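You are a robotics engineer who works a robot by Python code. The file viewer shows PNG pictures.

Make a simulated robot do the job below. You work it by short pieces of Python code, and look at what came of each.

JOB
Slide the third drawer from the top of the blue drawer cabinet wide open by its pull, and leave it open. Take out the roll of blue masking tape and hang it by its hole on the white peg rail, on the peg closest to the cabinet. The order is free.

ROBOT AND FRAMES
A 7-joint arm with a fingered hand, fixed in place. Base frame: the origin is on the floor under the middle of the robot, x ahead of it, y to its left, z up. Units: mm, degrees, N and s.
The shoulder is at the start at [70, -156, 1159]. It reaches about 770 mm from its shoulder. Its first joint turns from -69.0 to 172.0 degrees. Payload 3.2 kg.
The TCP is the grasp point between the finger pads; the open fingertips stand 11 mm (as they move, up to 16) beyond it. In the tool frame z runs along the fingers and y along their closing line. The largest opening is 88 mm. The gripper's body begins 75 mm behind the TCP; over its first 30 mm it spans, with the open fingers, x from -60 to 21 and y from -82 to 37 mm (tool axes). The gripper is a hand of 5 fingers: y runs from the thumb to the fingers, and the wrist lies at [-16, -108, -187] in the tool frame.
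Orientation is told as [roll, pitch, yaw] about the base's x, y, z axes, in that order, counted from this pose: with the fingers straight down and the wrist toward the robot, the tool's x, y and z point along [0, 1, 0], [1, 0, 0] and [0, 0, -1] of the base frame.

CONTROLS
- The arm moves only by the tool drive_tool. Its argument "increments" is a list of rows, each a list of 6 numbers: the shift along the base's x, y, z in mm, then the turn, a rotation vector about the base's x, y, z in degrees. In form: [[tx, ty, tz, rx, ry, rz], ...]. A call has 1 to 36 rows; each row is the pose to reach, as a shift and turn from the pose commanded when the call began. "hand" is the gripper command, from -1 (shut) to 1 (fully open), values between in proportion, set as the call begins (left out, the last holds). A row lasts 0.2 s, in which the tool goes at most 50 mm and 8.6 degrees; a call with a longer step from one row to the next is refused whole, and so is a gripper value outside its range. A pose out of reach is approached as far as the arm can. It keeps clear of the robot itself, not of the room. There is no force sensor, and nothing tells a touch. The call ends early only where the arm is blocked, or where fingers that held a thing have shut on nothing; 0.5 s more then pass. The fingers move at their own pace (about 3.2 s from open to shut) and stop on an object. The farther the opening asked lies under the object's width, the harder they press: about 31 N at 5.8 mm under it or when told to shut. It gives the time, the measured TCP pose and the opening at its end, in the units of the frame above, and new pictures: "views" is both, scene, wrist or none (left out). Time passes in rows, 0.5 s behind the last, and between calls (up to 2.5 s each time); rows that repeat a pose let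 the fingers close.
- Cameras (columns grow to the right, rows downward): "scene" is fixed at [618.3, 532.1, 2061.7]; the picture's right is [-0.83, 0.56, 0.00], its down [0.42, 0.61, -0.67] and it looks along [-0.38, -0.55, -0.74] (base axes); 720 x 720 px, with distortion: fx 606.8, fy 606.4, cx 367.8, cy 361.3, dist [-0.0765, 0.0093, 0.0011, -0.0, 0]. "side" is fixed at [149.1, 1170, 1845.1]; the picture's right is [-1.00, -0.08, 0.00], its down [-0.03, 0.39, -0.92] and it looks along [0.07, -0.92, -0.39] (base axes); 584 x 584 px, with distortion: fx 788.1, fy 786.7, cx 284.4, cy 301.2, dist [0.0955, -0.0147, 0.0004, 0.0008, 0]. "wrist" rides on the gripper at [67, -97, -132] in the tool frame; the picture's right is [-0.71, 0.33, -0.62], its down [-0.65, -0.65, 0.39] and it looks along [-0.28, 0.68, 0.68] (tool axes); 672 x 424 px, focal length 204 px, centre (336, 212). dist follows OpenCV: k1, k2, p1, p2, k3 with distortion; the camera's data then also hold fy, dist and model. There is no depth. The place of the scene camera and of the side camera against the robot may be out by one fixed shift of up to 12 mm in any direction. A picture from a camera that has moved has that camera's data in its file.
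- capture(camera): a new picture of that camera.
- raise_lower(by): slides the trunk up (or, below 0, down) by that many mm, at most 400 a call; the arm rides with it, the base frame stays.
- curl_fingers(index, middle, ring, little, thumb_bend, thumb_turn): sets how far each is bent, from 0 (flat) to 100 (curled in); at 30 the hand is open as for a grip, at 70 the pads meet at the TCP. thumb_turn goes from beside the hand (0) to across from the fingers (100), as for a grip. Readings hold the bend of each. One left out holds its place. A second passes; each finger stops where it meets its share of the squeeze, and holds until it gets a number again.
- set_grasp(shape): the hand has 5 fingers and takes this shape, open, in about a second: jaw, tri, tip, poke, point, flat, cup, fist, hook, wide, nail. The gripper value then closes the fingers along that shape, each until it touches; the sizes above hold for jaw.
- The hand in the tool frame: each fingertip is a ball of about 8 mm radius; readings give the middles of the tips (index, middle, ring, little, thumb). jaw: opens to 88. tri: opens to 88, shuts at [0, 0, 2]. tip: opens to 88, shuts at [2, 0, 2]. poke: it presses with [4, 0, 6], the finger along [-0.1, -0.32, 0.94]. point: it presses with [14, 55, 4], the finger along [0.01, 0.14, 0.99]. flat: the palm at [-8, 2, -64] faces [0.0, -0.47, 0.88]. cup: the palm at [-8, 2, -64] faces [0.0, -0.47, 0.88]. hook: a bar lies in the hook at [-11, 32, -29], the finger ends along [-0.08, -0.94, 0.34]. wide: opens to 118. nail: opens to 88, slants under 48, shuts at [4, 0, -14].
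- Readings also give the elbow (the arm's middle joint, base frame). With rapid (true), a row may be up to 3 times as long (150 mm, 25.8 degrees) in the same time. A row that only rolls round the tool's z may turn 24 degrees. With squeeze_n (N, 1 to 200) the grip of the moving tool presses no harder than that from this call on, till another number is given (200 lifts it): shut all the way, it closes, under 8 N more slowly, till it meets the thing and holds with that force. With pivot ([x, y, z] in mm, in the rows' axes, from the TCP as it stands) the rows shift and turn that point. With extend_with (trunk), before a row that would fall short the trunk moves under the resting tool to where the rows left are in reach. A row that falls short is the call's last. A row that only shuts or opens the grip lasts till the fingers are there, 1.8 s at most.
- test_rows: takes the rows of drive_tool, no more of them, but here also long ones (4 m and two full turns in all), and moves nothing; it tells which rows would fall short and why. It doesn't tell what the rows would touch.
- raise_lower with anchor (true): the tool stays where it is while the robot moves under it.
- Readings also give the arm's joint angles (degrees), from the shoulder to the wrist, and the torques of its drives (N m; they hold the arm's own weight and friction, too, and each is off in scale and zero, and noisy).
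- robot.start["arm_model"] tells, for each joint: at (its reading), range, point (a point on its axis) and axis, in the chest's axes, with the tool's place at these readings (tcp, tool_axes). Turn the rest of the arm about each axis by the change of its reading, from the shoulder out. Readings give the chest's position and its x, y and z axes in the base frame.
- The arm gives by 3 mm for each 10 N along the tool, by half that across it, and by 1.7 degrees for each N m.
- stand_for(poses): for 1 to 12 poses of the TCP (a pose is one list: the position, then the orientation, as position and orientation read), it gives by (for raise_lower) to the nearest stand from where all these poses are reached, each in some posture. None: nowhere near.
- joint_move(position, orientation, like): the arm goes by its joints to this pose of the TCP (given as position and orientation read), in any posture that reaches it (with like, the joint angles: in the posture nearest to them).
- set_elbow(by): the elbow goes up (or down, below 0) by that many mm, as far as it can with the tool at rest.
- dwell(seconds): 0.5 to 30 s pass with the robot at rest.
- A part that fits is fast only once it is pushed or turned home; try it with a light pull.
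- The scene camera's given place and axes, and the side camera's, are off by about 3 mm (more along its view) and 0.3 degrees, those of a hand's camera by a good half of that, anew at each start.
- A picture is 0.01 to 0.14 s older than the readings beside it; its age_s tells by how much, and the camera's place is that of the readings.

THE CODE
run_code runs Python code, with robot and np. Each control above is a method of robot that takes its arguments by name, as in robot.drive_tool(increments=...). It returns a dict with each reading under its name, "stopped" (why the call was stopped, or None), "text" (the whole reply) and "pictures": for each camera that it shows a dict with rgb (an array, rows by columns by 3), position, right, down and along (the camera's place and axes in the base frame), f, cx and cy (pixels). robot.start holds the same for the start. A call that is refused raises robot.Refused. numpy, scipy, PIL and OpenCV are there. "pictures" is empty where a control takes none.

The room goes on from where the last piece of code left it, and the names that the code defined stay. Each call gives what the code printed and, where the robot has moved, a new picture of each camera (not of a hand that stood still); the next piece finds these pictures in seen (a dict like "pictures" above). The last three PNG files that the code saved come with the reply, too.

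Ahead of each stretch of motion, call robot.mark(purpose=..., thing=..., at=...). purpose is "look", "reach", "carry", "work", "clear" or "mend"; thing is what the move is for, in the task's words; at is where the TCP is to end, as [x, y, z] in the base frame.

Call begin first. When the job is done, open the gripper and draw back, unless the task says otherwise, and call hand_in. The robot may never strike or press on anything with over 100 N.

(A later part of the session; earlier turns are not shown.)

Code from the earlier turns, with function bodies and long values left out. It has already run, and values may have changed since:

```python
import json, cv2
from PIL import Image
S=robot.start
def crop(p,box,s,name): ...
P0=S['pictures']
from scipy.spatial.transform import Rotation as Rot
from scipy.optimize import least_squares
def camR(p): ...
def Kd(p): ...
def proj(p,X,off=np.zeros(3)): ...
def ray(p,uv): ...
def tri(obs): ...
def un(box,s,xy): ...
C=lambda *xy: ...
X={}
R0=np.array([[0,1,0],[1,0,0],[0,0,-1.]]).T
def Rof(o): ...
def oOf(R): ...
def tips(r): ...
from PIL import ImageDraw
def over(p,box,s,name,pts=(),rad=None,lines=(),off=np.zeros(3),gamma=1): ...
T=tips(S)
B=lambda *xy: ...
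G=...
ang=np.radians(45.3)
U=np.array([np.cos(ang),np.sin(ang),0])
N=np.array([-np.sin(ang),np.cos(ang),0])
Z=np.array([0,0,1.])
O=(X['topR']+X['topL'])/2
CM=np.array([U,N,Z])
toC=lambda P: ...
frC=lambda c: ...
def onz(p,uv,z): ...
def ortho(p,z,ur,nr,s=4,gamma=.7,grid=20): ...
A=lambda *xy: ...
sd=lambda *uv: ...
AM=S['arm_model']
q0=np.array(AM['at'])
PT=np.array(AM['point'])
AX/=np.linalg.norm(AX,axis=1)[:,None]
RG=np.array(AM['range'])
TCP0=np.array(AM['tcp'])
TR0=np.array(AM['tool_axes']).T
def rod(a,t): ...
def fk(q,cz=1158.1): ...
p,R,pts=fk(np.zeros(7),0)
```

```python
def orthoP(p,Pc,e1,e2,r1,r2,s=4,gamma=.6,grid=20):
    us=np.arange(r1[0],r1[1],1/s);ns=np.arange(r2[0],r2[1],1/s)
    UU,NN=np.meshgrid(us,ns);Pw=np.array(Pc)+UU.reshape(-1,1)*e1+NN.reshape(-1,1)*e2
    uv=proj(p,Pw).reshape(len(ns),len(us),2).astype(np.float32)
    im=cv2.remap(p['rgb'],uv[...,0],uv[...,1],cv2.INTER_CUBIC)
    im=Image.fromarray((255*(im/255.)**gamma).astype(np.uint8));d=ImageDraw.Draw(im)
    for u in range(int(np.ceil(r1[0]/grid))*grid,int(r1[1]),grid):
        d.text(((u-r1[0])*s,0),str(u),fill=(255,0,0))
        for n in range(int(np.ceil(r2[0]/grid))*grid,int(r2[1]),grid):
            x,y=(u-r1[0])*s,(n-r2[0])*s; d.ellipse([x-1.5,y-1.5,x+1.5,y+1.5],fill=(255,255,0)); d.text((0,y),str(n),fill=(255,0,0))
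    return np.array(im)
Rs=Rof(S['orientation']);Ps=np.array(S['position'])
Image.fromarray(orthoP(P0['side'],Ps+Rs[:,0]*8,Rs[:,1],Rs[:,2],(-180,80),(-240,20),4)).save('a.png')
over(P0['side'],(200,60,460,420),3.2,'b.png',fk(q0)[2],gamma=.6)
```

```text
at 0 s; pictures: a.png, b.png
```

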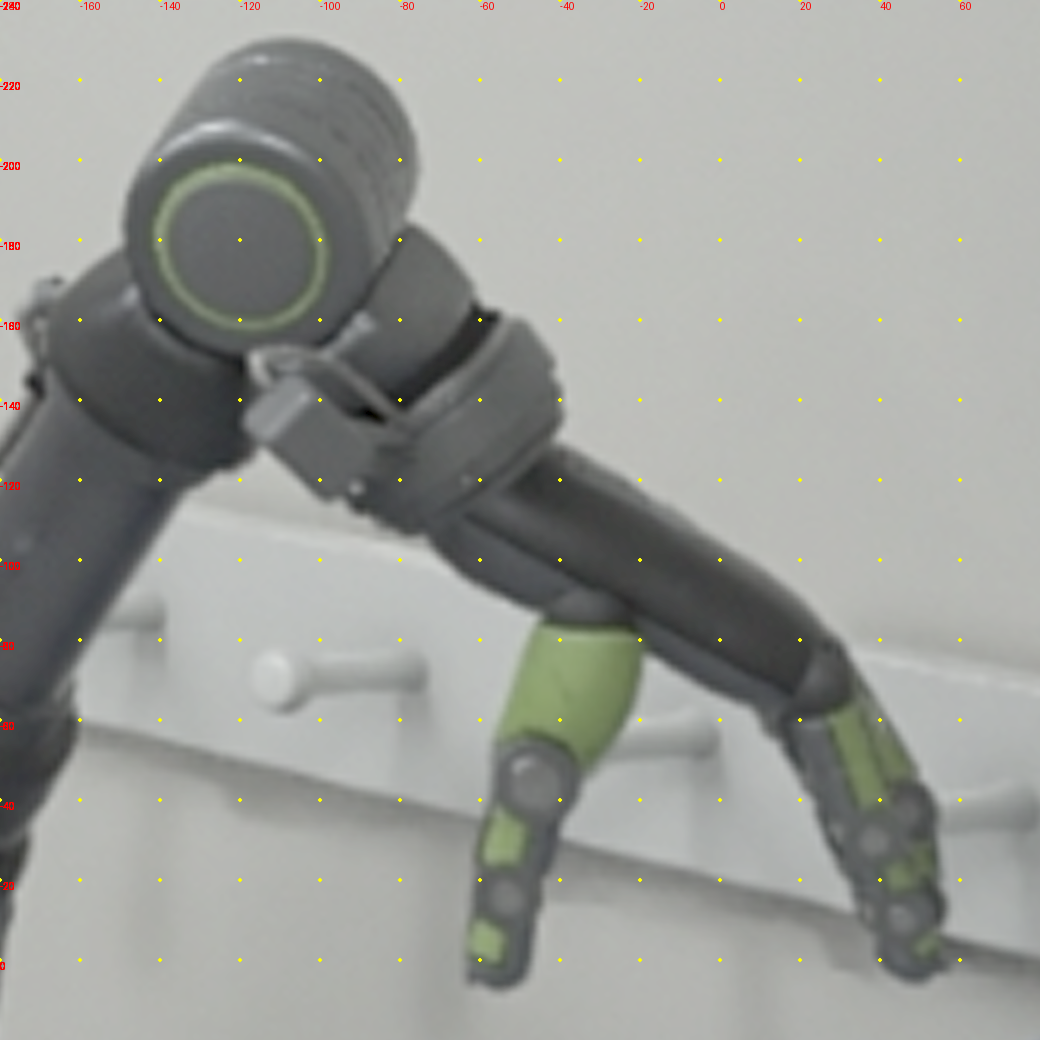

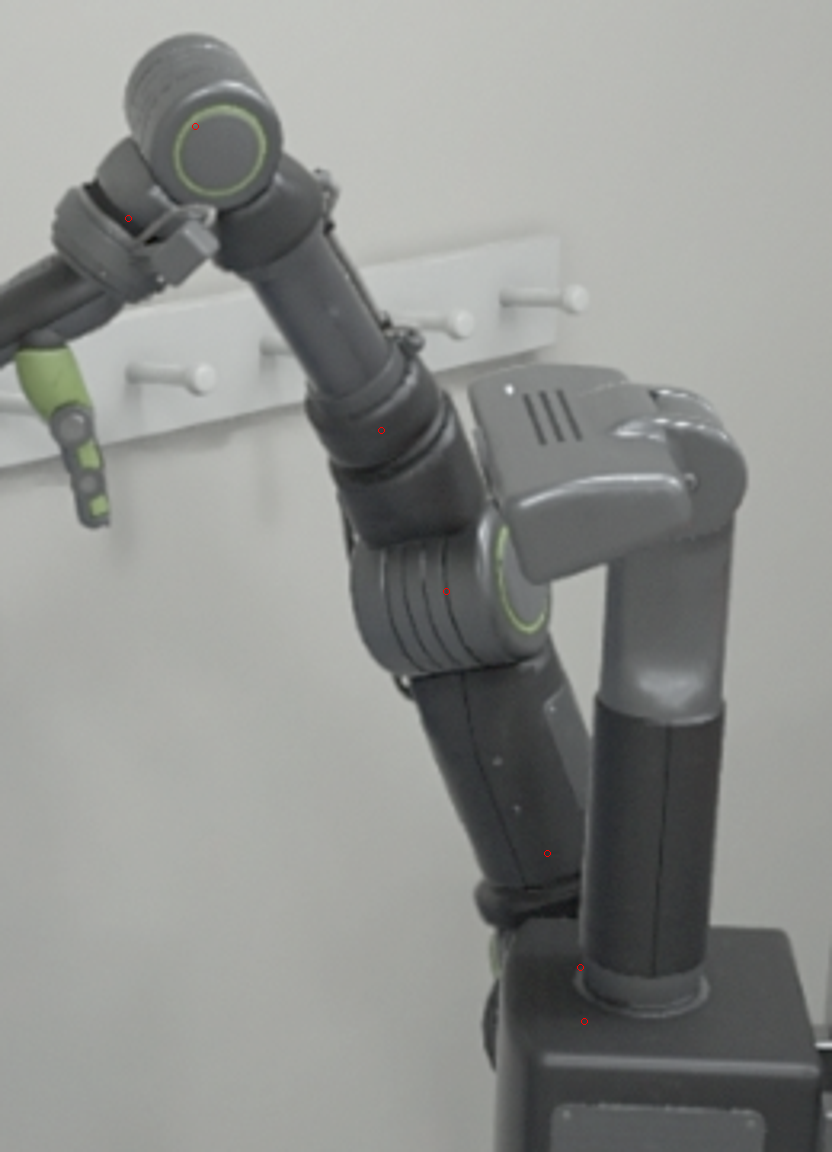

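```python
def seg(a,b,r0,r1=None,n=4):
    r1=r0 if r1 is None else r1
    return [list(np.array(a,float)*(1-t)+np.array(b,float)*t)+[r0*(1-t)+r1*t] for t in np.linspace(0,1,n)]
TO=np.array([[9,50,-1],[-10,52,3],[-28,51,-1],[-45,47,-20],[0,-53,2.]]);TS=np.array([[9,8,1],[-10,8,3],[-28,8,0],[-44,10,-12],[0,-9,2.]])
def hand(w):
    t=w/88;T=TS*(1-t)+TO*t;T[:,2]+=4*t*(1-t)*3
    fing=[];body=[]
    for i,(x,dz) in enumerate([(11,0),(-10,0),(-30,-2),(-50,-8)]):
        mcp=np.array([x,26,-70+dz]);pip=np.array([x*.5+T[i,0]*.5,22+21*t+(3 if i in(1,2) else 0),T[i,2]-28])
        fing+=seg(T[i],pip,8,10,5);body+=seg(pip,mcp,10,11,5)
        body+=seg(mcp,[-16+(x+18)*.6,-55,-120],13,16,7)
    m=np.array([0,-30-16*t,-43]);fing+=seg(T[4],m,8,11,7);body+=seg(m,[0,-32,-84],14,16,5)
    body+=[[-16,-68,-134,37],[-16,-85,-157,36],[-16,-108,-187,50],[71,-105,-140,22],[40,-88,-138,12]]
    return np.array(fing),np.array(body)
def sdbox(P,lo,hi):
    lo=np.array(lo);hi=np.array(hi);d=np.maximum(lo-P,P-hi)
    return np.linalg.norm(np.maximum(d,0),axis=1)+np.minimum(d.max(1),0)
hp=np.array([[-53,0],[-51,20],[-46,31],[-37,37],[-20,39.5],[1,41],[22,39.5],[39,37],[48,31],[53,20],[55,0]],float)
hp=np.vstack([np.linspace(hp[i],hp[i+1],6) for i in range(len(hp)-1)])
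HZ=[1354,1258.5,1163,1067.5,972,876]
def dh(Pc,i,out=0):
    H=np.c_[hp[:,0],hp[:,1]+out,np.full(len(hp),HZ[i])]
    return np.linalg.norm(Pc[:,None]-H[None],axis=2).min(1)-5.5
def envd(Pw,r,out=0,own=True):
    Pc=toC(Pw);d={}
    d['cab']=sdbox(Pc,[-138,-390,700],[138,1,1422])
    for i in(0,1,3): d['h%d'%(i+1)]=dh(Pc,i)
    if own:d['h3']=dh(Pc,2,out)
    d['front']=sdbox(Pc,[-116,out-18,1116],[116,out+1,1210])
    d['wall']=Pc[:,1]+397
    return {k:(v-r).min() for k,v in d.items()}
def handclear(P,R,w,out=0,own=True):
    H=np.vstack(hand(w));return envd(P+H[:,:3]@R.T,H[:,3],out,own)
def armsph(pts): return np.array(seg(pts[2],pts[3],42,46,5)+seg(pts[3],pts[4],46,38,3)+seg(pts[4],pts[5],36,40,6))
def selfd(Pw,r,cz):
    P=Pw-np.array([0,0,cz-1158])
    return np.minimum.reduce([sdbox(P,[-40,-75,1010],[125,75,1228]),sdbox(P,[10,-32,1228],[85,32,1500]),sdbox(P,[20,-112,1470],[138,112,1545])])-r
def ik(P,R,qi,cz=1158.1,m=4,sm=20):
    def f(q):
        p,Rr,pts=fk(q,cz);a=armsph(pts)[2:]
        return np.r_[p-P,200*Rot.from_matrix(Rr@R.T).as_rotvec(),np.minimum(selfd(a[:,:3],a[:,3],cz)-sm,0),.01*(q-qi)]
    s=least_squares(f,np.clip(qi,RG[:,0]+m+.01,RG[:,1]-m-.01),bounds=(RG[:,0]+m,RG[:,1]-m),max_nfev=60)
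    return s.x,np.linalg.norm(s.fun[:-7])
def Rgrip(slant,tilt):
    # thumb inside the bow (y=+n), z down, slanted toward +u, then tilted outward about the bar
    z=U*np.sin(np.radians(slant))-Z*np.cos(np.radians(slant));y=N;R=np.c_[np.cross(y,z),y,z]
    return rod(U,-np.radians(tilt))@R
for slant in(25,35,45,55):
  for tilt in(25,35,45,60):
    R=Rgrip(slant,tilt);Pb=frC([-12,40,1163]);P=Pb+R[:,2]*6
    c=handclear(P,R,28);w=CM@(R@np.array([-16,-108,-187]))
    q=np.array([90,0,70,80,0,0,0.]);e=[]
    for out in(0,150,250,300,340):
        q,er=ik(P+N*out,R,q,1190);e.append(er)
        if out==0:qa=q
    print(slant,tilt,'wrist',w,{k:round(c[k]) for k in('cab','h2','h3')},np.array(e),qa.round(),q.round())
```

```text
25 25 wrist [-64.5 -23.4 205.4] {'cab': -37, 'h2': -3, 'h3': 9} [ 0.   0.   0.   0.  14.4] [130.  19.  72.  85. -43. -68. -90.] [145. -19.  89.  79. -42. -56. -52.]
25 35 wrist [-64.5  12.6 206.3] {'cab': -17, 'h2': 6, 'h3': 9} [ 0.   0.   0.  11.7 31.7] [137.  15.  67.  88. -46. -66. -88.] [150. -19.  90.  81. -44. -59. -51.]
25 45 wrist [-64.5  48.3 201. ] {'cab': 7, 'h2': 16, 'h3': 9} [ 0.   0.   4.7 28.9 49.2] [142.  11.  65.  90. -51. -65. -85.] [155. -19.  90.  84. -45. -60. -52.]
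25 60 wrist [-64.5  98.6 181.7] {'cab': 11, 'h2': 30, 'h3': 9} [ 0.   0.  29.5 54.9 75.4] [106.  10. 102.  94.  78. 100. 107.] [159. -19.  92.  87. 129.  65. 128.]
35 25 wrist [-94.2 -29.3 192.8] {'cab': -42, 'h2': -1, 'h3': 8} [0. 0. 0. 0. 0.] [130.  27.  72.  94. -46. -59. -94.] [151. -18.  87.  83. -41. -48. -54.]
35 35 wrist [-94.2   4.7 194.9] {'cab': -13, 'h2': 7, 'h3': 8} [ 0.   0.   0.   0.  15.5] [137.  23.  68.  97. -50. -57. -92.] [152. -19.  90.  84. -48. -53. -52.]
35 45 wrist [-94.2  38.4 191.2] {'cab': -6, 'h2': 17, 'h3': 8} [ 0.   0.   0.  11.8 32.7] [142.  18.  65.  99. -56. -57. -88.] [158. -19.  90.  86. -49. -55. -54.]
35 60 wrist [-94.2  86.6 174.7] {'cab': 12, 'h2': 30, 'h3': 9} [ 0.   0.  11.6 37.4 58.5] [107.  17. 100. 102.  79.  91. 103.] [159. -19.  93.  89. 124.  61. 126.]
45 25 wrist [-120.9  -37.2  175.7] {'cab': -50, 'h2': 5, 'h3': 8} [0. 0. 0. 0. 0.] [128.  34.  74. 102. -50. -51. -99.] [154. -14.  86.  94. -48. -37. -51.]
45 35 wrist [-120.9   -6.1  179.5] {'cab': -20, 'h2': 11, 'h3': 8} [0. 0. 0. 0. 0.] [135.  30.  69. 105. -55. -49. -96.] [159. -19.  88.  88. -48. -45. -54.]
45 45 wrist [-120.9   25.1  177.9] {'cab': -3, 'h2': 19, 'h3': 8} [ 0.   0.   0.   0.  16.2] [107.  30. 100. 107.  91.  73.  96.] [159. -19.  91.  89. 125.  51. 127.]
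45 60 wrist [-120.9   70.3  165.3] {'cab': 9, 'h2': 32, 'h3': 8} [ 0.   0.   0.  19.7 41.4] [107.  24. 100. 110.  79.  82.  98.] [159. -19.  93.  92. 117.  58. 125.]
55 25 wrist [-144.   -47.   154.7] {'cab': -37, 'h2': 13, 'h3': 8} [0. 0. 0. 0. 0.] [ 124.   41.   76.  109.  -54.  -43. -104.] [160. -11.  84. 103. -56. -23. -46.]
55 35 wrist [-144.   -19.4  160.5] {'cab': -28, 'h2': 18, 'h3': 8} [0. 0. 0. 0. 0.] [103.  39. 101. 111.  98.  60.  87.] [123. -18. 103.  98.  82.  64. 139.]
55 45 wrist [-144.     8.7  161.5] {'cab': -3, 'h2': 24, 'h3': 8} [0.  0.  0.  0.  0.3] [105.  36.  99. 113.  90.  64.  89.] [158. -19.  91.  93. 116.  46. 129.]
55 60 wrist [-144.    50.2  153.7] {'cab': 3, 'h2': 34, 'h3': 8} [ 0.   0.   0.   2.1 24.4] [106.  32.  99. 116.  78.  73.  91.] [159. -19.  94.  95. 111.  54. 124.]
at 0 s; pictures: none, as the robot has not moved
```

```python
from scipy.interpolate import CubicSpline, PchipInterpolator
from scipy.spatial.transform import Slerp, RotationSpline
cmdP=np.array(S['position'],float);cmdR=Rof(S['orientation']);last=S
def rows(poses,P=None,R=None):
    P=cmdP if P is None else P;R=cmdR if R is None else R
    return [[float(v) for v in np.r_[p-P,Rot.from_matrix(r@R.T).as_rotvec(degrees=True)]] for p,r in poses]
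def slerp(Ra,Rb,t): return Rot.from_rotvec(Rot.from_matrix(Rb@Ra.T).as_rotvec()*t).as_matrix()@Ra
def bez(W,t):
    W=list(W)
    while len(W)>1: W=[(a[0]*(1-t)+b[0]*t,slerp(a[1],b[1],t)) for a,b in zip(W[:-1],W[1:])]
    return W[0]
def resample(D,v=35,w=6.5,ease=(True,True)):
    ds=[max(np.linalg.norm(b[0]-a[0])/v,np.degrees(Rot.from_matrix(b[1]@a[1].T).magnitude())/w,1e-9) for a,b in zip(D[:-1],D[1:])]
    s=np.r_[0,np.cumsum(ds)];L=s[-1]
    for n in range(1,200):
        sp=np.ones(n)
        for i,f in enumerate((.35,.7)):
            if i<n and ease[0]: sp[i]=min(sp[i],f)
            if i<n and ease[1]: sp[n-1-i]=min(sp[n-1-i],f)
        if sp.sum()>=L:break
    out=[]
    for x in np.cumsum(sp)/sp.sum()*L:
        i=min(np.searchsorted(s,x,side='right')-1,len(D)-2);t=(x-s[i])/(s[i+1]-s[i]);out.append(bez([D[i],D[i+1]],t))
    return out
def dense(W,n=60): return [bez(W,t) for t in np.linspace(0,1,n)]
def show(r):
    print('stopped',r['stopped'],'| t',r['clock'],'pos',r['position'],'C',toC(r['position']),'ori',r['orientation'],'w',r['grip_width'])
    print(' err C',CM@(np.array(r['position'])-cmdP),'rot',Rot.from_matrix(Rof(r['orientation'])@cmdR.T).as_rotvec(degrees=True))
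    print(' q',r['joint angles'],'tau',r['joint torques'],'chest',r['chest position'][2]);print(' bend',r['bend'],'tips',r['fingertips'])
def go(poses,**kw):
    global cmdP,cmdR,last
    r=robot.drive_tool(increments=rows(poses),**kw);last=r
    cmdP,cmdR=poses[-1][0].copy(),poses[-1][1].copy()
    show(r)
    if r['stopped'] or 'short' in r['text']: print(r['text'])
    return r
Rg=Rgrip(45,52);Pbar=frC([-10,40,1163]);Pg=Pbar+Rg[:,2]*7
Ppre=Pg-Rg[:,2]*55
print(oOf(Rg),Pg,toC(Pg),toC(Ppre),np.degrees(Rot.from_matrix(Rg@cmdR.T).magnitude()))
W=[(cmdP,cmdR),(frC([-140,130,1480]),slerp(cmdR,Rg,.3)),(Pg-Rg[:,2]*170+Z*60,slerp(cmdR,Rg,.85)),(Ppre,Rg)]
path=resample(dense(W),40,7)
q=q0
for P,R in path+[(Pg-Rg[:,2]*d,Rg) for d in(40,25,10,0)]:
    q,e=ik(P,R,q,m=1);c=handclear(P,R,32);a=armsph(fk(q)[2])
    print(toC(P),{k:round(c[k]) for k in('cab','h1','h2','h3')},round(min(envd(a[:,:3],a[:,3]).values())),q.round(),round(e,1))
test=path+[(Pg,Rg)]+[(Pg+N*d,Rg) for d in(100,200,240,270,290,310,330)]
print(len(path),robot.test_rows(increments=rows(test))['text'])
```

```text
[-45.   52.  135.3] [ 466.8  101.2 1160. ] [  -5.1   36.1 1160. ] [ -43.9   66.7 1183.9] 161.49911841854674
[-157.7    3.  1469.2] {'cab': 35, 'h1': 125, 'h2': 210, 'h3': 301} 194 [ 161.    7.   81.   33.  -67. -114.   27.] 2.9
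[-156.   15. 1469.] {'cab': 35, 'h1': 124, 'h2': 209, 'h3': 300} 195 [ 160.    7.   85.   36.  -69. -114.   25.] 3.5
[-153.6   30.  1467.1] {'cab': 34, 'h1': 121, 'h2': 206, 'h3': 297} 196 [ 159.    8.   91.   39.  -72. -114.   22.] 3.2
[-151.2   43.  1463.4] {'cab': 36, 'h1': 118, 'h2': 202, 'h3': 293} 195 [ 158.    8.   95.   42.  -74. -114.   19.] 2.1
[-148.9   54.3 1458.2] {'cab': 38, 'h1': 115, 'h2': 198, 'h3': 288} 194 [ 157.    8.   99.   46.  -76. -114.   16.] 0.5
[-146.6   64.2 1451.8] {'cab': 40, 'h1': 111, 'h2': 192, 'h3': 282} 193 [ 156.    9.  101.   50.  -76. -113.   13.] 0.0
[-144.3   72.8 1444.4] {'cab': 44, 'h1': 107, 'h2': 186, 'h3': 275} 192 [ 155.   11.  103.   55.  -75. -112.    9.] 0.0
[-141.9   80.3 1436. ] {'cab': 49, 'h1': 101, 'h2': 180, 'h3': 267} 190 [ 154.   12.  104.   59.  -75. -110.    6.] 0.0
[-139.3   86.8 1426.8] {'cab': 55, 'h1': 96, 'h2': 172, 'h3': 259} 187 [ 153.   13.  105.   64.  -74. -109.    3.] 0.0
[-136.7   92.4 1416.7] {'cab': 62, 'h1': 91, 'h2': 164, 'h3': 250} 184 [ 152.   15.  106.   68.  -74. -107.   -1.] 0.0
[-133.8   97.  1405.9] {'cab': 68, 'h1': 85, 'h2': 156, 'h3': 240} 180 [ 150.   16.  107.   72.  -73. -105.   -5.] 0.0
[-130.8  100.8 1394.3] {'cab': 76, 'h1': 79, 'h2': 147, 'h3': 230} 175 [ 149.   17.  108.   77.  -73. -104.   -9.] 0.0
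[-127.6  103.9 1382. ] {'cab': 82, 'h1': 75, 'h2': 137, 'h3': 219} 170 [ 147.   18.  109.   81.  -73. -102.  -13.] 0.0
[-124.   106.1 1369.1] {'cab': 82, 'h1': 72, 'h2': 128, 'h3': 207} 164 [ 145.   19.  110.   84.  -73. -100.  -18.] 0.0
[-120.2  107.5 1355.4] {'cab': 82, 'h1': 71, 'h2': 118, 'h3': 194} 159 [143.  20. 110.  88. -73. -99. -23.] 0.0
[-115.9  108.1 1341.1] {'cab': 81, 'h1': 72, 'h2': 108, 'h3': 181} 152 [141.  21. 111.  92. -73. -97. -28.] 0.0
[-111.2  107.9 1326. ] {'cab': 79, 'h1': 76, 'h2': 98, 'h3': 167} 144 [138.  22. 111.  95. -74. -95. -33.] 0.0
[-106.   106.8 1310.1] {'cab': 77, 'h1': 82, 'h2': 89, 'h3': 152} 136 [136.  23. 111.  99. -74. -94. -38.] 0.0
[-100.   104.6 1293.3] {'cab': 75, 'h1': 83, 'h2': 80, 'h3': 135} 128 [133.  24. 111. 102. -75. -92. -44.] 0.0
[ -93.1  101.3 1275.4] {'cab': 71, 'h1': 85, 'h2': 65, 'h3': 118} 119 [130.  25. 110. 105. -76. -90. -50.] 0.0
[ -85.1   96.7 1256.4] {'cab': 67, 'h1': 90, 'h2': 50, 'h3': 98} 110 [128.  26. 109. 107. -77. -88. -56.] 0.0
[ -75.3   90.3 1235.7] {'cab': 61, 'h1': 95, 'h2': 37, 'h3': 77} 98 [125.  27. 108. 109. -79. -86. -63.] 0.0
[ -62.8   81.3 1212.6] {'cab': 53, 'h1': 96, 'h2': 32, 'h3': 53} 84 [121.  28. 106. 111. -81. -84. -71.] 0.0
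[ -51.2   72.4 1194.1] {'cab': 45, 'h1': 86, 'h2': 35, 'h3': 34} 71 [119.  28. 104. 111. -83. -82. -76.] 0.0
[ -43.9   66.7 1183.9] {'cab': 40, 'h1': 81, 'h2': 35, 'h3': 26} 62 [118.  28. 103. 111. -84. -81. -80.] 0.0
[ -33.3   58.4 1177.4] {'cab': 31, 'h1': 72, 'h2': 29, 'h3': 17} 50 [117.  28. 101. 109. -85. -80. -81.] 0.0
[ -22.7   50.  1170.8] {'cab': 19, 'h1': 63, 'h2': 26, 'h3': 11} 39 [115.  27. 100. 107. -87. -79. -83.] 0.0
[ -12.1   41.7 1164.3] {'cab': 5, 'h1': 50, 'h2': 27, 'h3': 10} 29 [114.  26.  99. 105. -88. -78. -84.] 0.0
[  -5.1   36.1 1160. ] {'cab': -3, 'h1': 42, 'h2': 24, 'h3': 10} 22 [114.  26.  98. 104. -88. -77. -85.] 0.0
25 would fall short: row 30, 31, 32, 33 (row 30: the arm would meet the robot's body; short by 13.0 mm and 0.0 degrees; no clear posture reaches the last pose from here; it does with the tool turned by [6.0, 5.0, 13.0] degrees about the base axes; with extend_with the robot looks for a place from which the rows are in reach)
fingertips at the last pose, as now bent (base frame): [[209.0, 349.0, 1116.0], [214.0, 367.0, 1121.0], [212.0, 382.0, 1132.0], [199.0, 394.0, 1151.0], [258.0, 312.0, 1200.0]]
at 0 s; pictures: scene, wrist, side
```

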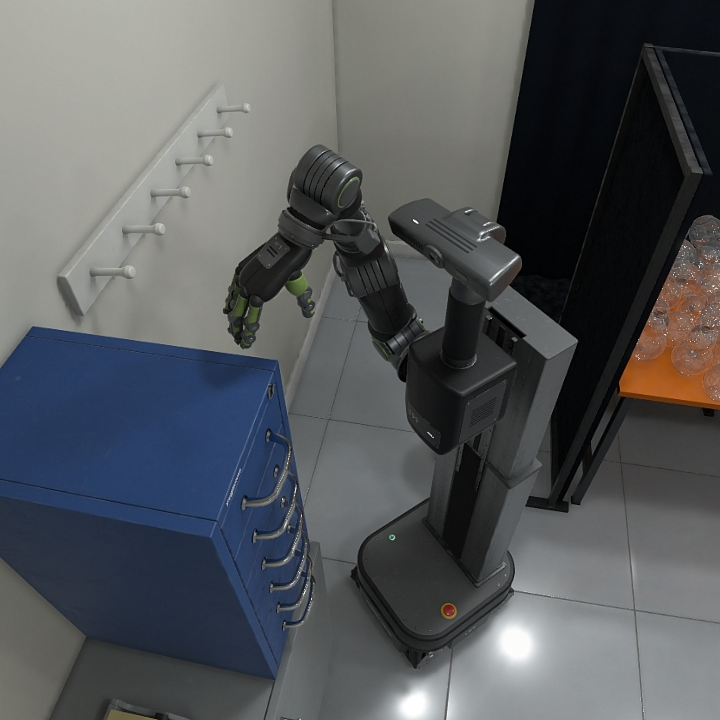

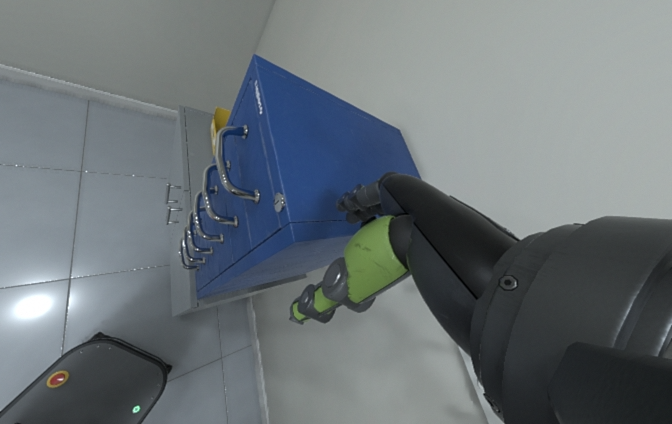

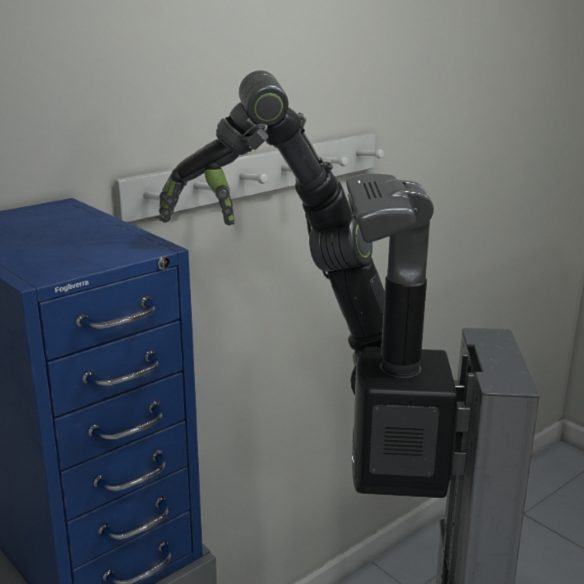

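```python
Xc,r=tri([(P0['scene'],un((270,130),3.5,(342,388))),(P0['side'],un((200,60),3.2,(185,255)))]);camT=(Xc-Ps)@Rs;print(camT,r)
for sl,ti in[(40,55),(45,52),(45,55),(45,58),(50,55),(50,58)]:
    R=Rgrip(sl,ti);P=frC([-14,40,1163])+R[:,2]*6
    f,b=hand(30);nf=toC(P+f[:,:3]@R.T)[:,1]-f[:,3];nb=toC(P+b[:,:3]@R.T)[:,1]-b[:,3]
    print(sl,ti,'fing',nf.min().round(1),'body',nb[-5:],'cam',toC(P+R@camT))
def trial(sl,ti,te):
    Rg=Rgrip(sl,ti);Pbar=frC([-14,40,1163]);Pg=Pbar+Rg[:,2]*6;Ppre=Pg-Rg[:,2]*55
    W=[(cmdP,cmdR),(frC([-150,110,1440]),slerp(cmdR,Rg,.3)),(Pg-Rg[:,2]*150+Z*40,slerp(cmdR,Rg,.85)),(Ppre,Rg)]
    path=resample(dense(W),40,8)
    ds=(0,100,200,250,280,300,320,340,360);t=[]
    for d in ds:
        R=Rgrip(sl,ti+(te-ti)*np.clip((d-60)/220,0,1));t.append((Pbar+N*d+R[:,2]*6,R))
    print(sl,ti,te,{len(path)+1+i:d for i,d in enumerate(ds)},robot.test_rows(increments=rows(path+t))['text'].split('\n')[0][:200])
for a in[(45,56,40),(45,56,30),(45,56,20),(50,56,35),(40,56,25)]: trial(*a)
```

```text
[  67.3 -109.3 -141.3] [array([ 0.2, -0.5]), array([-0.3,  0.3])]
40 55 fing 11.5 body [52.7 58.4 50.1  4.5 39.3] cam [-152.5   26.8 1287.2]
45 52 fing 11.3 body [ 41.4  44.7  33.3 -11.5  25.1] cam [-157.2   10.6 1278.8]
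45 55 fing 12.0 body [47.4 52.  42.2 -5.7 30.8] cam [-157.2   16.7 1280.1]
45 58 fing 12.9 body [53.3 59.1 50.9  0.1 36.5] cam [-157.2   22.9 1281.2]
50 55 fing 12.6 body [ 41.4  44.8  33.4 -16.2  21.9] cam [-160.9    6.3 1272.9]
50 58 fing 13.5 body [ 47.1  51.7  41.8 -10.7  27.3] cam [-160.9   12.1 1274.5]
45 56 40 {24: 0, 25: 100, 26: 200, 27: 250, 28: 280, 29: 300, 30: 320, 31: 340, 32: 360} would fall short: row 29, 31, 32 (row 29: the arm would meet the robot's body; short by 4.0 mm and 0.0 degrees; no clear posture reaches the last pose from here; it does with the tool turned by [8.0, 
45 56 30 {24: 0, 25: 100, 26: 200, 27: 250, 28: 280, 29: 300, 30: 320, 31: 340, 32: 360} would fall short: row 31, 32 (row 31: the arm would meet the robot's body; short by 12.0 mm and 0.0 degrees; no clear posture reaches the last pose from here; it does with the tool turned by [4.0, 11.
45 56 20 {24: 0, 25: 100, 26: 200, 27: 250, 28: 280, 29: 300, 30: 320, 31: 340, 32: 360} every row is in reach
50 56 35 {24: 0, 25: 100, 26: 200, 27: 250, 28: 280, 29: 300, 30: 320, 31: 340, 32: 360} would fall short: row 31, 32 (row 31: the arm would meet the robot's body; short by 14.0 mm and 0.0 degrees; no clear posture reaches the last pose from here; it does with the tool turned by [2.0, 11.
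40 56 25 {23: 0, 24: 100, 25: 200, 26: 250, 27: 280, 28: 300, 29: 320, 30: 340, 31: 360} would fall short: row 30, 31 (row 30: the arm would meet the robot's body; short by 11.0 mm and 0.0 degrees; no clear posture reaches the last pose from here; it does with the tool turned by [5.0, 11.
at 0 s; pictures: scene, wrist, side
```

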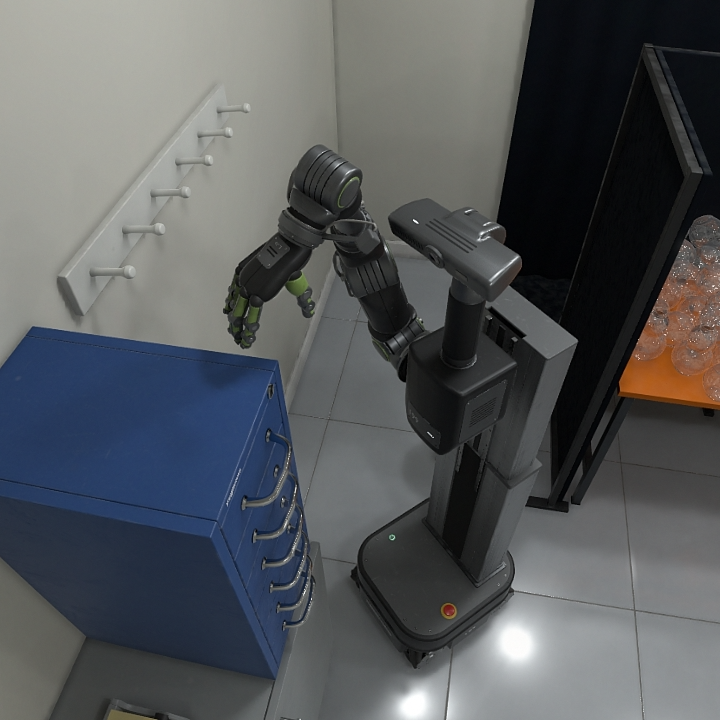

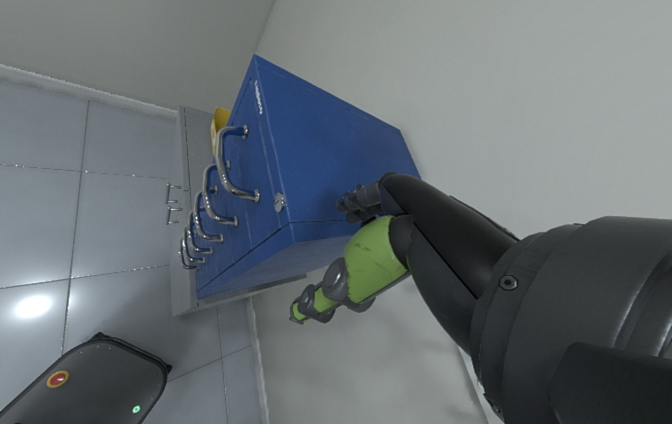

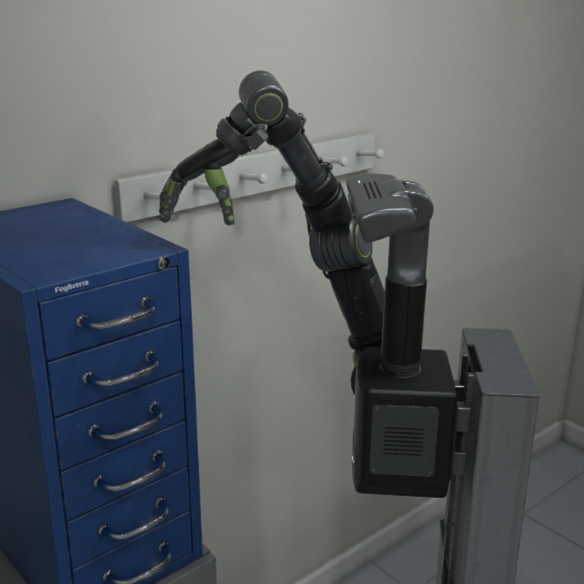

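```python
_hand=hand
def hand(w):
    f,b=_hand(w);b[-2]=[68,-108,-141,18];return f,b
SL=43
Rg=Rgrip(SL,57);Pbar=frC([-14,40,1163]);Pg=Pbar+Rg[:,2]*6;Ppre=Pg-Rg[:,2]*45
W=[(cmdP,cmdR),(frC([-150,110,1440]),slerp(cmdR,Rg,.3)),(Pg-Rg[:,2]*150+Z*40,slerp(cmdR,Rg,.85)),(Ppre,Rg)]
path=resample(dense(W),40,7.8)
q=q0;mins=[]
for i,(P,R) in enumerate(path+[(Pg-Rg[:,2]*d,Rg) for d in(30,20,10,0)]):
    w=max(30,88-i*4.5)
    q,e=ik(P,R,q,m=1);c=handclear(P,R,w);a=armsph(fk(q)[2]);mins.append(min(c.values()))
    print(toC(P),{k:round(c[k]) for k in('cab','h1','h2','h3')},round(min(envd(a[:,:3],a[:,3]).values())),q.round(),round(e,1))
for ti in(45,35,30,25,20):
    R=Rgrip(SL,ti);print(ti,round(handclear(Pbar+N*280+R[:,2]*6,R,10,280)['front']),round(handclear(Pbar+N*280+R[:,2]*6,R,26,280)['front']))
t=robot.test_rows(increments=rows(path))['text'];print(t)
if min(mins[:len(path)])>15 and t.startswith('every'):
    robot.mark(purpose='reach',thing='pull of the third drawer from the top',at=[float(v) for v in Pg])
    r=go(path,hand=-1+2*30/88)
```

```text
[-158.2    2.5 1467.1] {'cab': 35, 'h1': 119, 'h2': 207, 'h3': 299} 193 [ 161.    7.   81.   34.  -66. -114.   27.] 1.7
[-157.    13.7 1463. ] {'cab': 31, 'h1': 112, 'h2': 200, 'h3': 293} 194 [ 160.    8.   84.   37.  -68. -114.   25.] 0.2
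[-155.2   27.8 1455.8] {'cab': 24, 'h1': 104, 'h2': 192, 'h3': 285} 195 [ 161.   10.   86.   44.  -67. -112.   22.] 0.0
[-153.    39.9 1447.4] {'cab': 18, 'h1': 96, 'h2': 183, 'h3': 275} 195 [ 160.   12.   88.   50.  -67. -111.   19.] 0.0
[-150.6   50.6 1438.1] {'cab': 18, 'h1': 89, 'h2': 173, 'h3': 265} 193 [ 160.   14.   91.   55.  -67. -110.   16.] 0.0
[-148.    59.9 1427.9] {'cab': 20, 'h1': 82, 'h2': 164, 'h3': 255} 191 [ 159.   15.   92.   61.  -67. -108.   12.] 0.0
[-145.1   68.1 1416.9] {'cab': 29, 'h1': 76, 'h2': 154, 'h3': 244} 188 [ 158.   16.   94.   65.  -67. -106.    9.] 0.0
[-141.9   75.3 1405.3] {'cab': 37, 'h1': 70, 'h2': 146, 'h3': 233} 184 [ 157.   18.   95.   70.  -67. -104.    4.] 0.0
[-138.5   81.5 1393.1] {'cab': 46, 'h1': 65, 'h2': 136, 'h3': 222} 180 [ 156.   19.   96.   74.  -67. -102.    0.] 0.0
[-134.8   86.8 1380.4] {'cab': 58, 'h1': 60, 'h2': 126, 'h3': 211} 175 [ 155.   20.   97.   79.  -67. -100.   -4.] 0.0
[-130.7   91.3 1367.1] {'cab': 68, 'h1': 57, 'h2': 117, 'h3': 199} 170 [153.  21.  98.  83. -67. -99.  -9.] 0.0
[-126.4   94.9 1353.3] {'cab': 73, 'h1': 57, 'h2': 108, 'h3': 187} 165 [152.  21.  99.  87. -67. -97. -14.] 0.0
[-121.7   97.7 1339. ] {'cab': 73, 'h1': 59, 'h2': 99, 'h3': 175} 159 [150.  22. 100.  90. -68. -95. -19.] 0.0
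[-116.6   99.6 1324.2] {'cab': 75, 'h1': 62, 'h2': 91, 'h3': 163} 153 [148.  23. 100.  94. -68. -93. -24.] 0.0
[-111.1  100.6 1309. ] {'cab': 74, 'h1': 68, 'h2': 82, 'h3': 149} 146 [146.  23. 100.  97. -69. -91. -30.] 0.0
[-104.9  100.7 1293.2] {'cab': 73, 'h1': 78, 'h2': 74, 'h3': 134} 140 [144.  24. 101. 100. -70. -89. -35.] 0.0
[ -98.2   99.7 1276.8] {'cab': 72, 'h1': 90, 'h2': 68, 'h3': 119} 133 [141.  24. 100. 103. -71. -88. -41.] 0.0
[ -90.6   97.5 1259.7] {'cab': 69, 'h1': 94, 'h2': 58, 'h3': 102} 125 [139.  25. 100. 106. -72. -86. -48.] 0.0
[ -81.9   93.7 1241.9] {'cab': 66, 'h1': 99, 'h2': 46, 'h3': 85} 116 [137.  25.  99. 108. -74. -84. -54.] 0.0
[ -71.7   88.  1223.1] {'cab': 61, 'h1': 102, 'h2': 38, 'h3': 66} 105 [134.  26.  98. 110. -76. -82. -62.] 0.0
[ -59.1   79.3 1202.8] {'cab': 53, 'h1': 100, 'h2': 37, 'h3': 44} 91 [131.  26.  96. 111. -78. -80. -69.] 0.0
[ -47.8   70.2 1187.2] {'cab': 45, 'h1': 91, 'h2': 39, 'h3': 28} 78 [129.  26.  94. 111. -80. -78. -76.] 0.0
[ -40.6   63.9 1178.5] {'cab': 39, 'h1': 86, 'h2': 38, 'h3': 20} 70 [127.  26.  93. 110. -81. -77. -79.] 0.0
[ -30.4   54.7 1172.6] {'cab': 30, 'h1': 78, 'h2': 32, 'h3': 13} 58 [126.  26.  92. 109. -83. -76. -80.] 0.0
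[ -23.5   48.6 1168.6] {'cab': 24, 'h1': 70, 'h2': 30, 'h3': 10} 51 [125.  25.  91. 107. -83. -76. -81.] 0.0
[ -16.7   42.5 1164.6] {'cab': 18, 'h1': 61, 'h2': 30, 'h3': 10} 44 [125.  25.  90. 106. -84. -75. -82.] 0.0
[  -9.9   36.3 1160.6] {'cab': 11, 'h1': 53, 'h2': 30, 'h3': 9} 36 [124.  24.  89. 105. -85. -74. -83.] 0.0
45 16 10
35 14 9
30 11 8
25 8 5
20 4 2
every row is in reach
fingertips at the last pose, as now bent (base frame): [[401.0, 108.0, 1133.0], [406.0, 127.0, 1137.0], [405.0, 143.0, 1146.0], [391.0, 157.0, 1163.0], [445.0, 77.0, 1221.0]]
stopped None | t 5.8 pos [422.5, 98.2, 1177.2] C [ -38.3   65.5 1177.2] ori [-43.0, 56.8, 135.3] w 25.8
 err C [ 2.3  1.6 -1.3] rot [ 0.1  0.1 -0. ]
 q [134.4, 25.5, 86.2, 109.9, -76.3, -71.8, -80.1] tau [9.16, 2.44, 5.31, -3.66, -0.41, 0.26, 0.02] chest 1157.7
 bend [59.0, 57.0, 56.0, 59.0, 58.0, 100.0] tips [[9.1, 19.1, 2.2], [-10.0, 21.9, 3.3], [-28.1, 22.5, 0.0], [-43.0, 22.5, -12.2], [-0.3, -23.0, 3.7]]
at 6 s; pictures: scene, wrist, side
```

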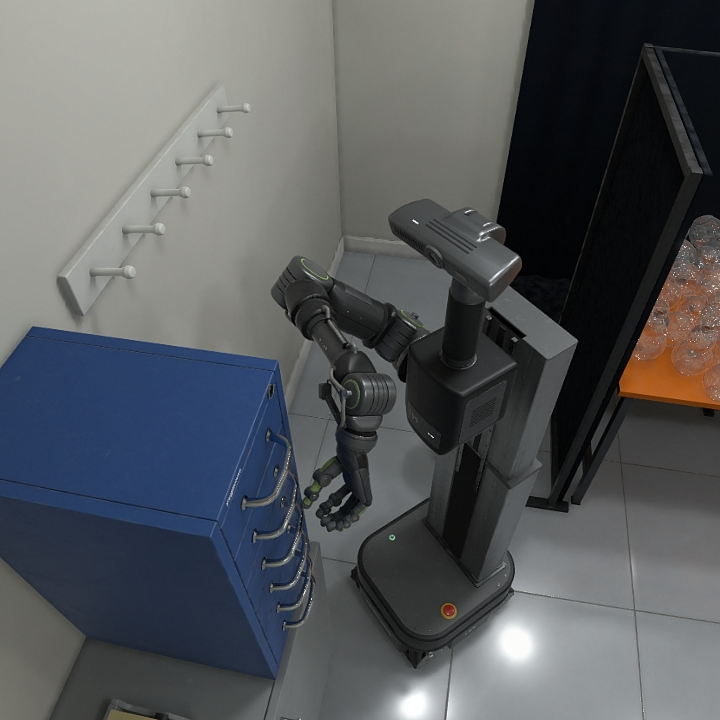

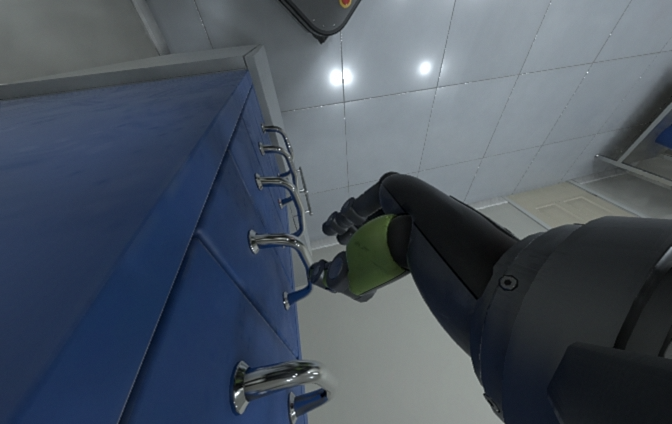

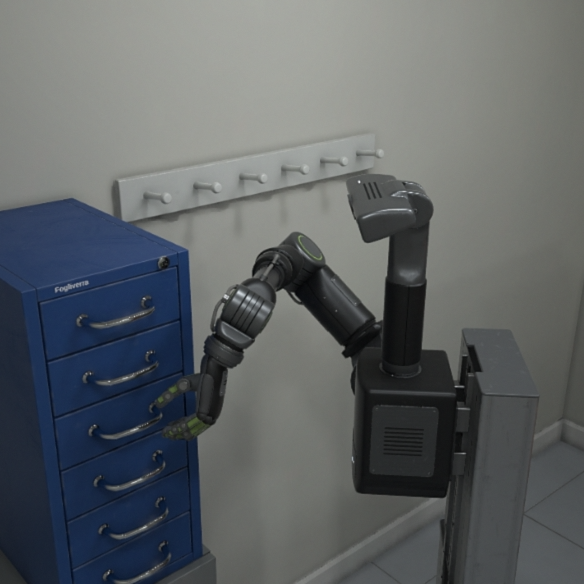

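```python
P1=dict(seen)
hl=lambda i,out=0:frC(np.c_[hp[:,0],hp[:,1]+out,np.full(len(hp),HZ[i])])
over(P1['wrist'],(200,110,420,424),4,'a.png',tips(last),8,[hl(1),hl(2),hl(3)],gamma=.7)
over(P1['side'],(70,330,250,500),6,'b.png',tips(last),8,[hl(1),hl(2),hl(3)],gamma=.7)
over(P1['side'],(105,160,235,230),8,'c.png')
print(toC(P1['wrist']['position']),(P1['wrist']['position']-np.array(last['position']))@Rof(last['orientation']),(P0['wrist']['position']-Ps)@Rs)
```

```text
[-177.8   52.2 1286.6] [  68.8  -98.8 -130.8] [  66.   -95.3 -131.1]
at 6 s; pictures: a.png, b.png, c.png
```

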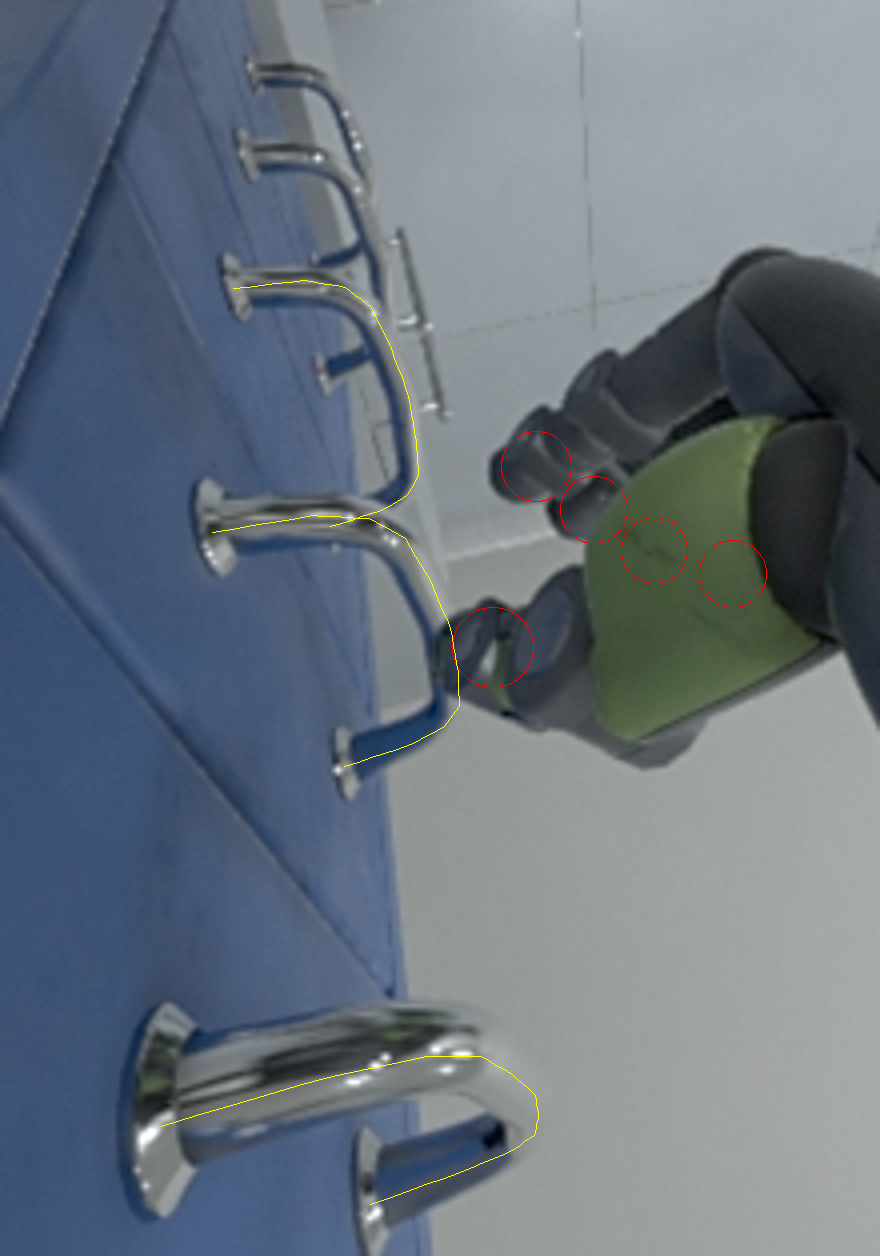

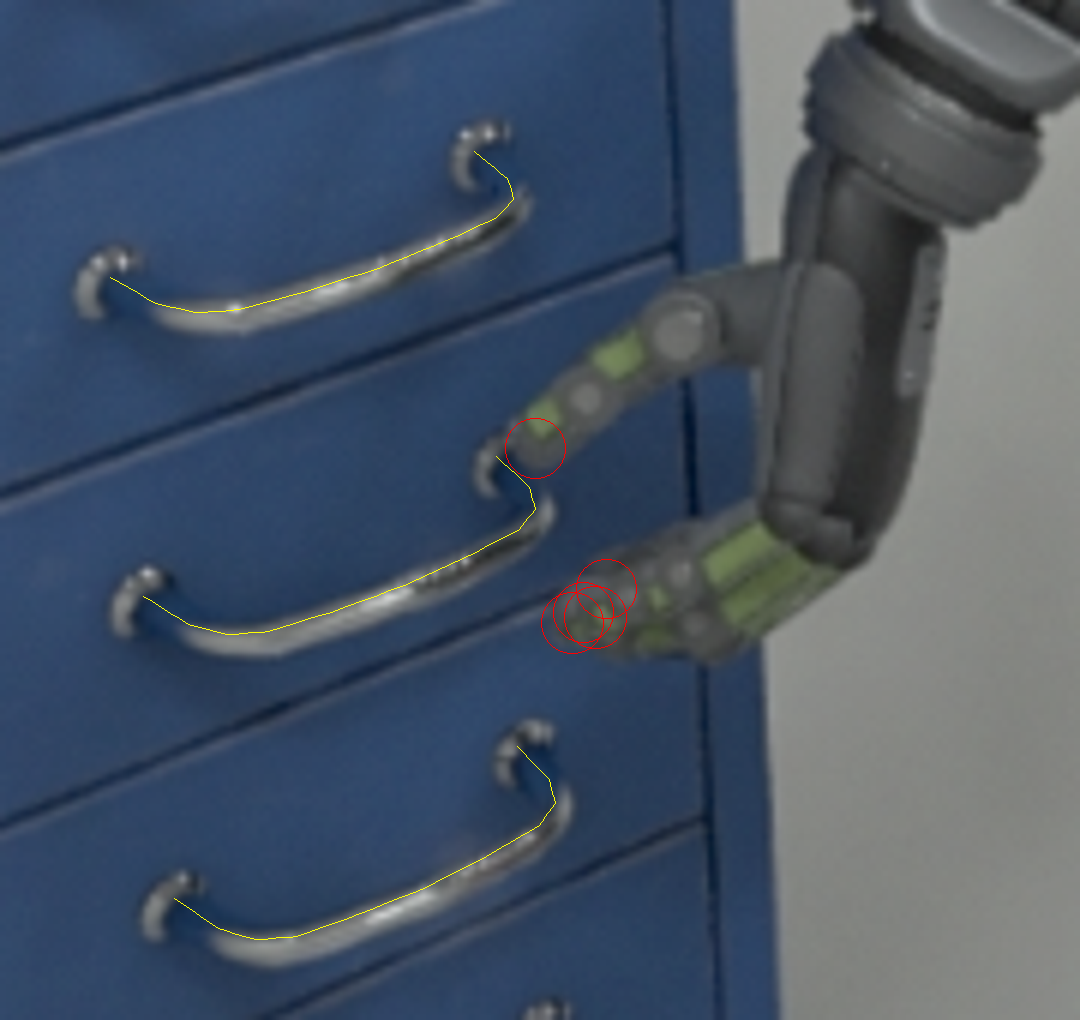

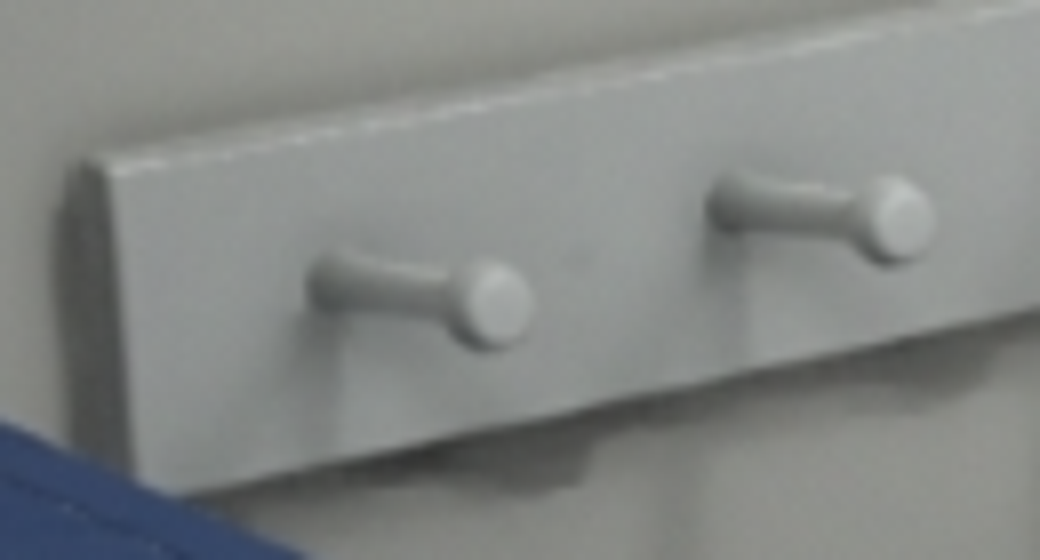

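```python
robot.mark(purpose='reach',thing='pull of the third drawer from the top',at=[float(v) for v in Pg])
r=go(resample(dense([(cmdP,cmdR),(Pg,Rg)],5),16))
tau_free=r['joint torques']
r=go([(Pg,Rg)],hand=-1)
```

```text
stopped None | t 7.2 pos [463.9, 98.9, 1161.0] C [  -8.7   36.6 1161. ] ori [-43.0, 56.8, 135.4] w 25.8
 err C [1.2 0.2 0.4] rot [0.1 0.1 0.1]
 q [131.2, 23.3, 82.2, 104.1, -78.9, -68.3, -84.5] tau [9.64, 2.47, 5.33, -3.86, -0.48, 0.41, -0.07] chest 1157.7
 bend [59.0, 57.0, 56.0, 59.0, 58.0, 100.0] tips [[9.1, 19.1, 2.2], [-10.0, 21.9, 3.3], [-28.1, 22.5, 0.0], [-43.0, 22.5, -12.2], [-0.3, -23.0, 3.7]]
stopped None | t 9.6 pos [464.3, 99.4, 1161.0] C [  -8.1   36.6 1161. ] ori [-43.7, 56.6, 134.8] w 1.9
 err C [1.9 0.3 0.4] rot [0.6 0.  0.1]
 q [131.4, 23.5, 82.2, 104.3, -79.0, -68.1, -84.2] tau [10.38, 1.2, 6.18, -3.14, -0.1, 0.29, -0.14] chest 1158.6
 bend [70.0, 64.0, 70.0, 70.0, 70.0, 100.0] tips [[10.2, 9.1, 1.5], [-8.2, 13.0, 4.0], [-27.4, 5.3, 0.8], [-44.2, 9.0, -11.7], [-1.5, -7.3, 1.8]]
at 10 s; pictures: scene, wrist, side
```

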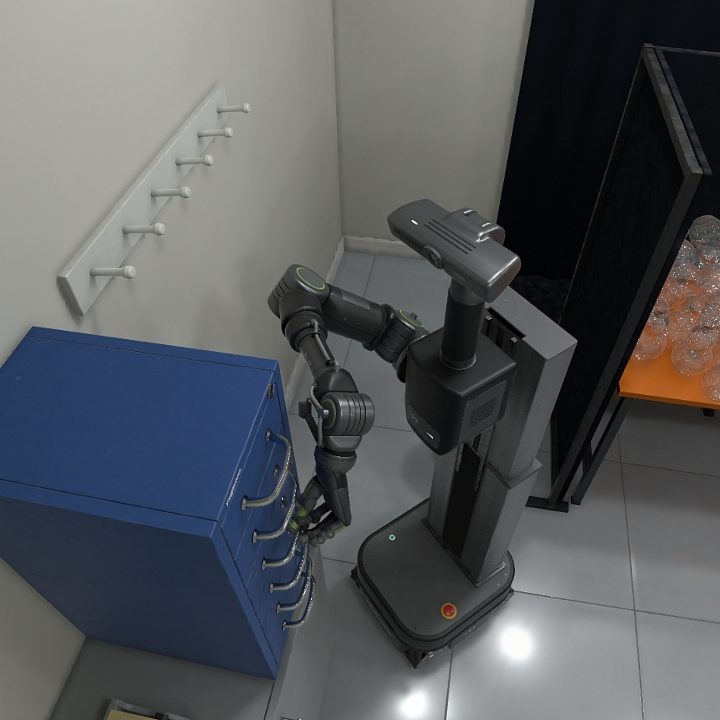

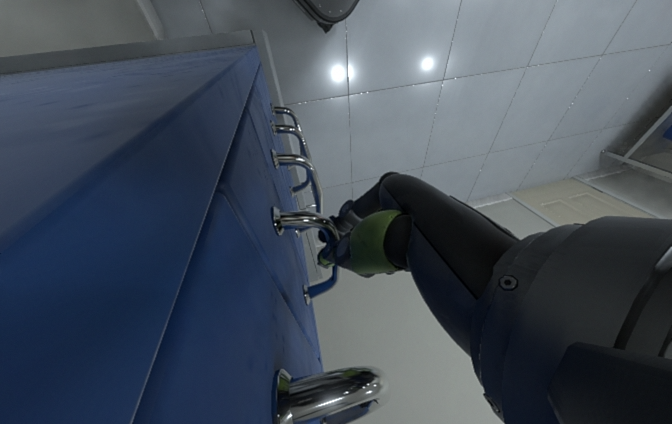

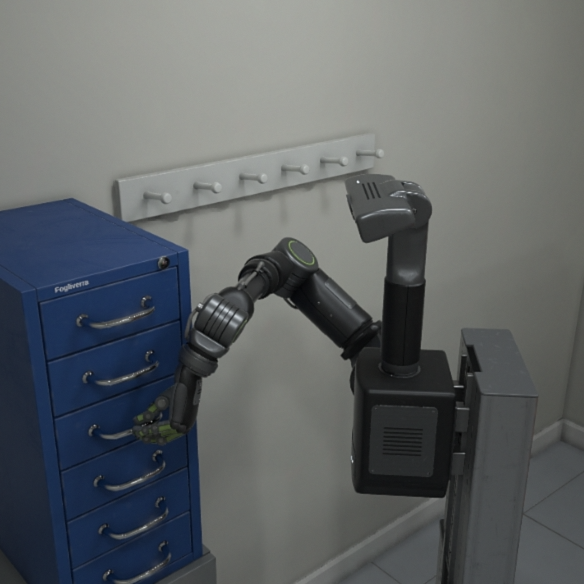

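```python
P2=dict(seen)
over(P2['wrist'],(260,170,420,320),6,'a.png',gamma=.5)
over(P2['side'],(80,370,220,470),7,'b.png',gamma=.5)
over(P2['scene'],(250,470,370,590),7,'c.png',gamma=.5)
```

```text
at 10 s; pictures: a.png, b.png, c.png
```

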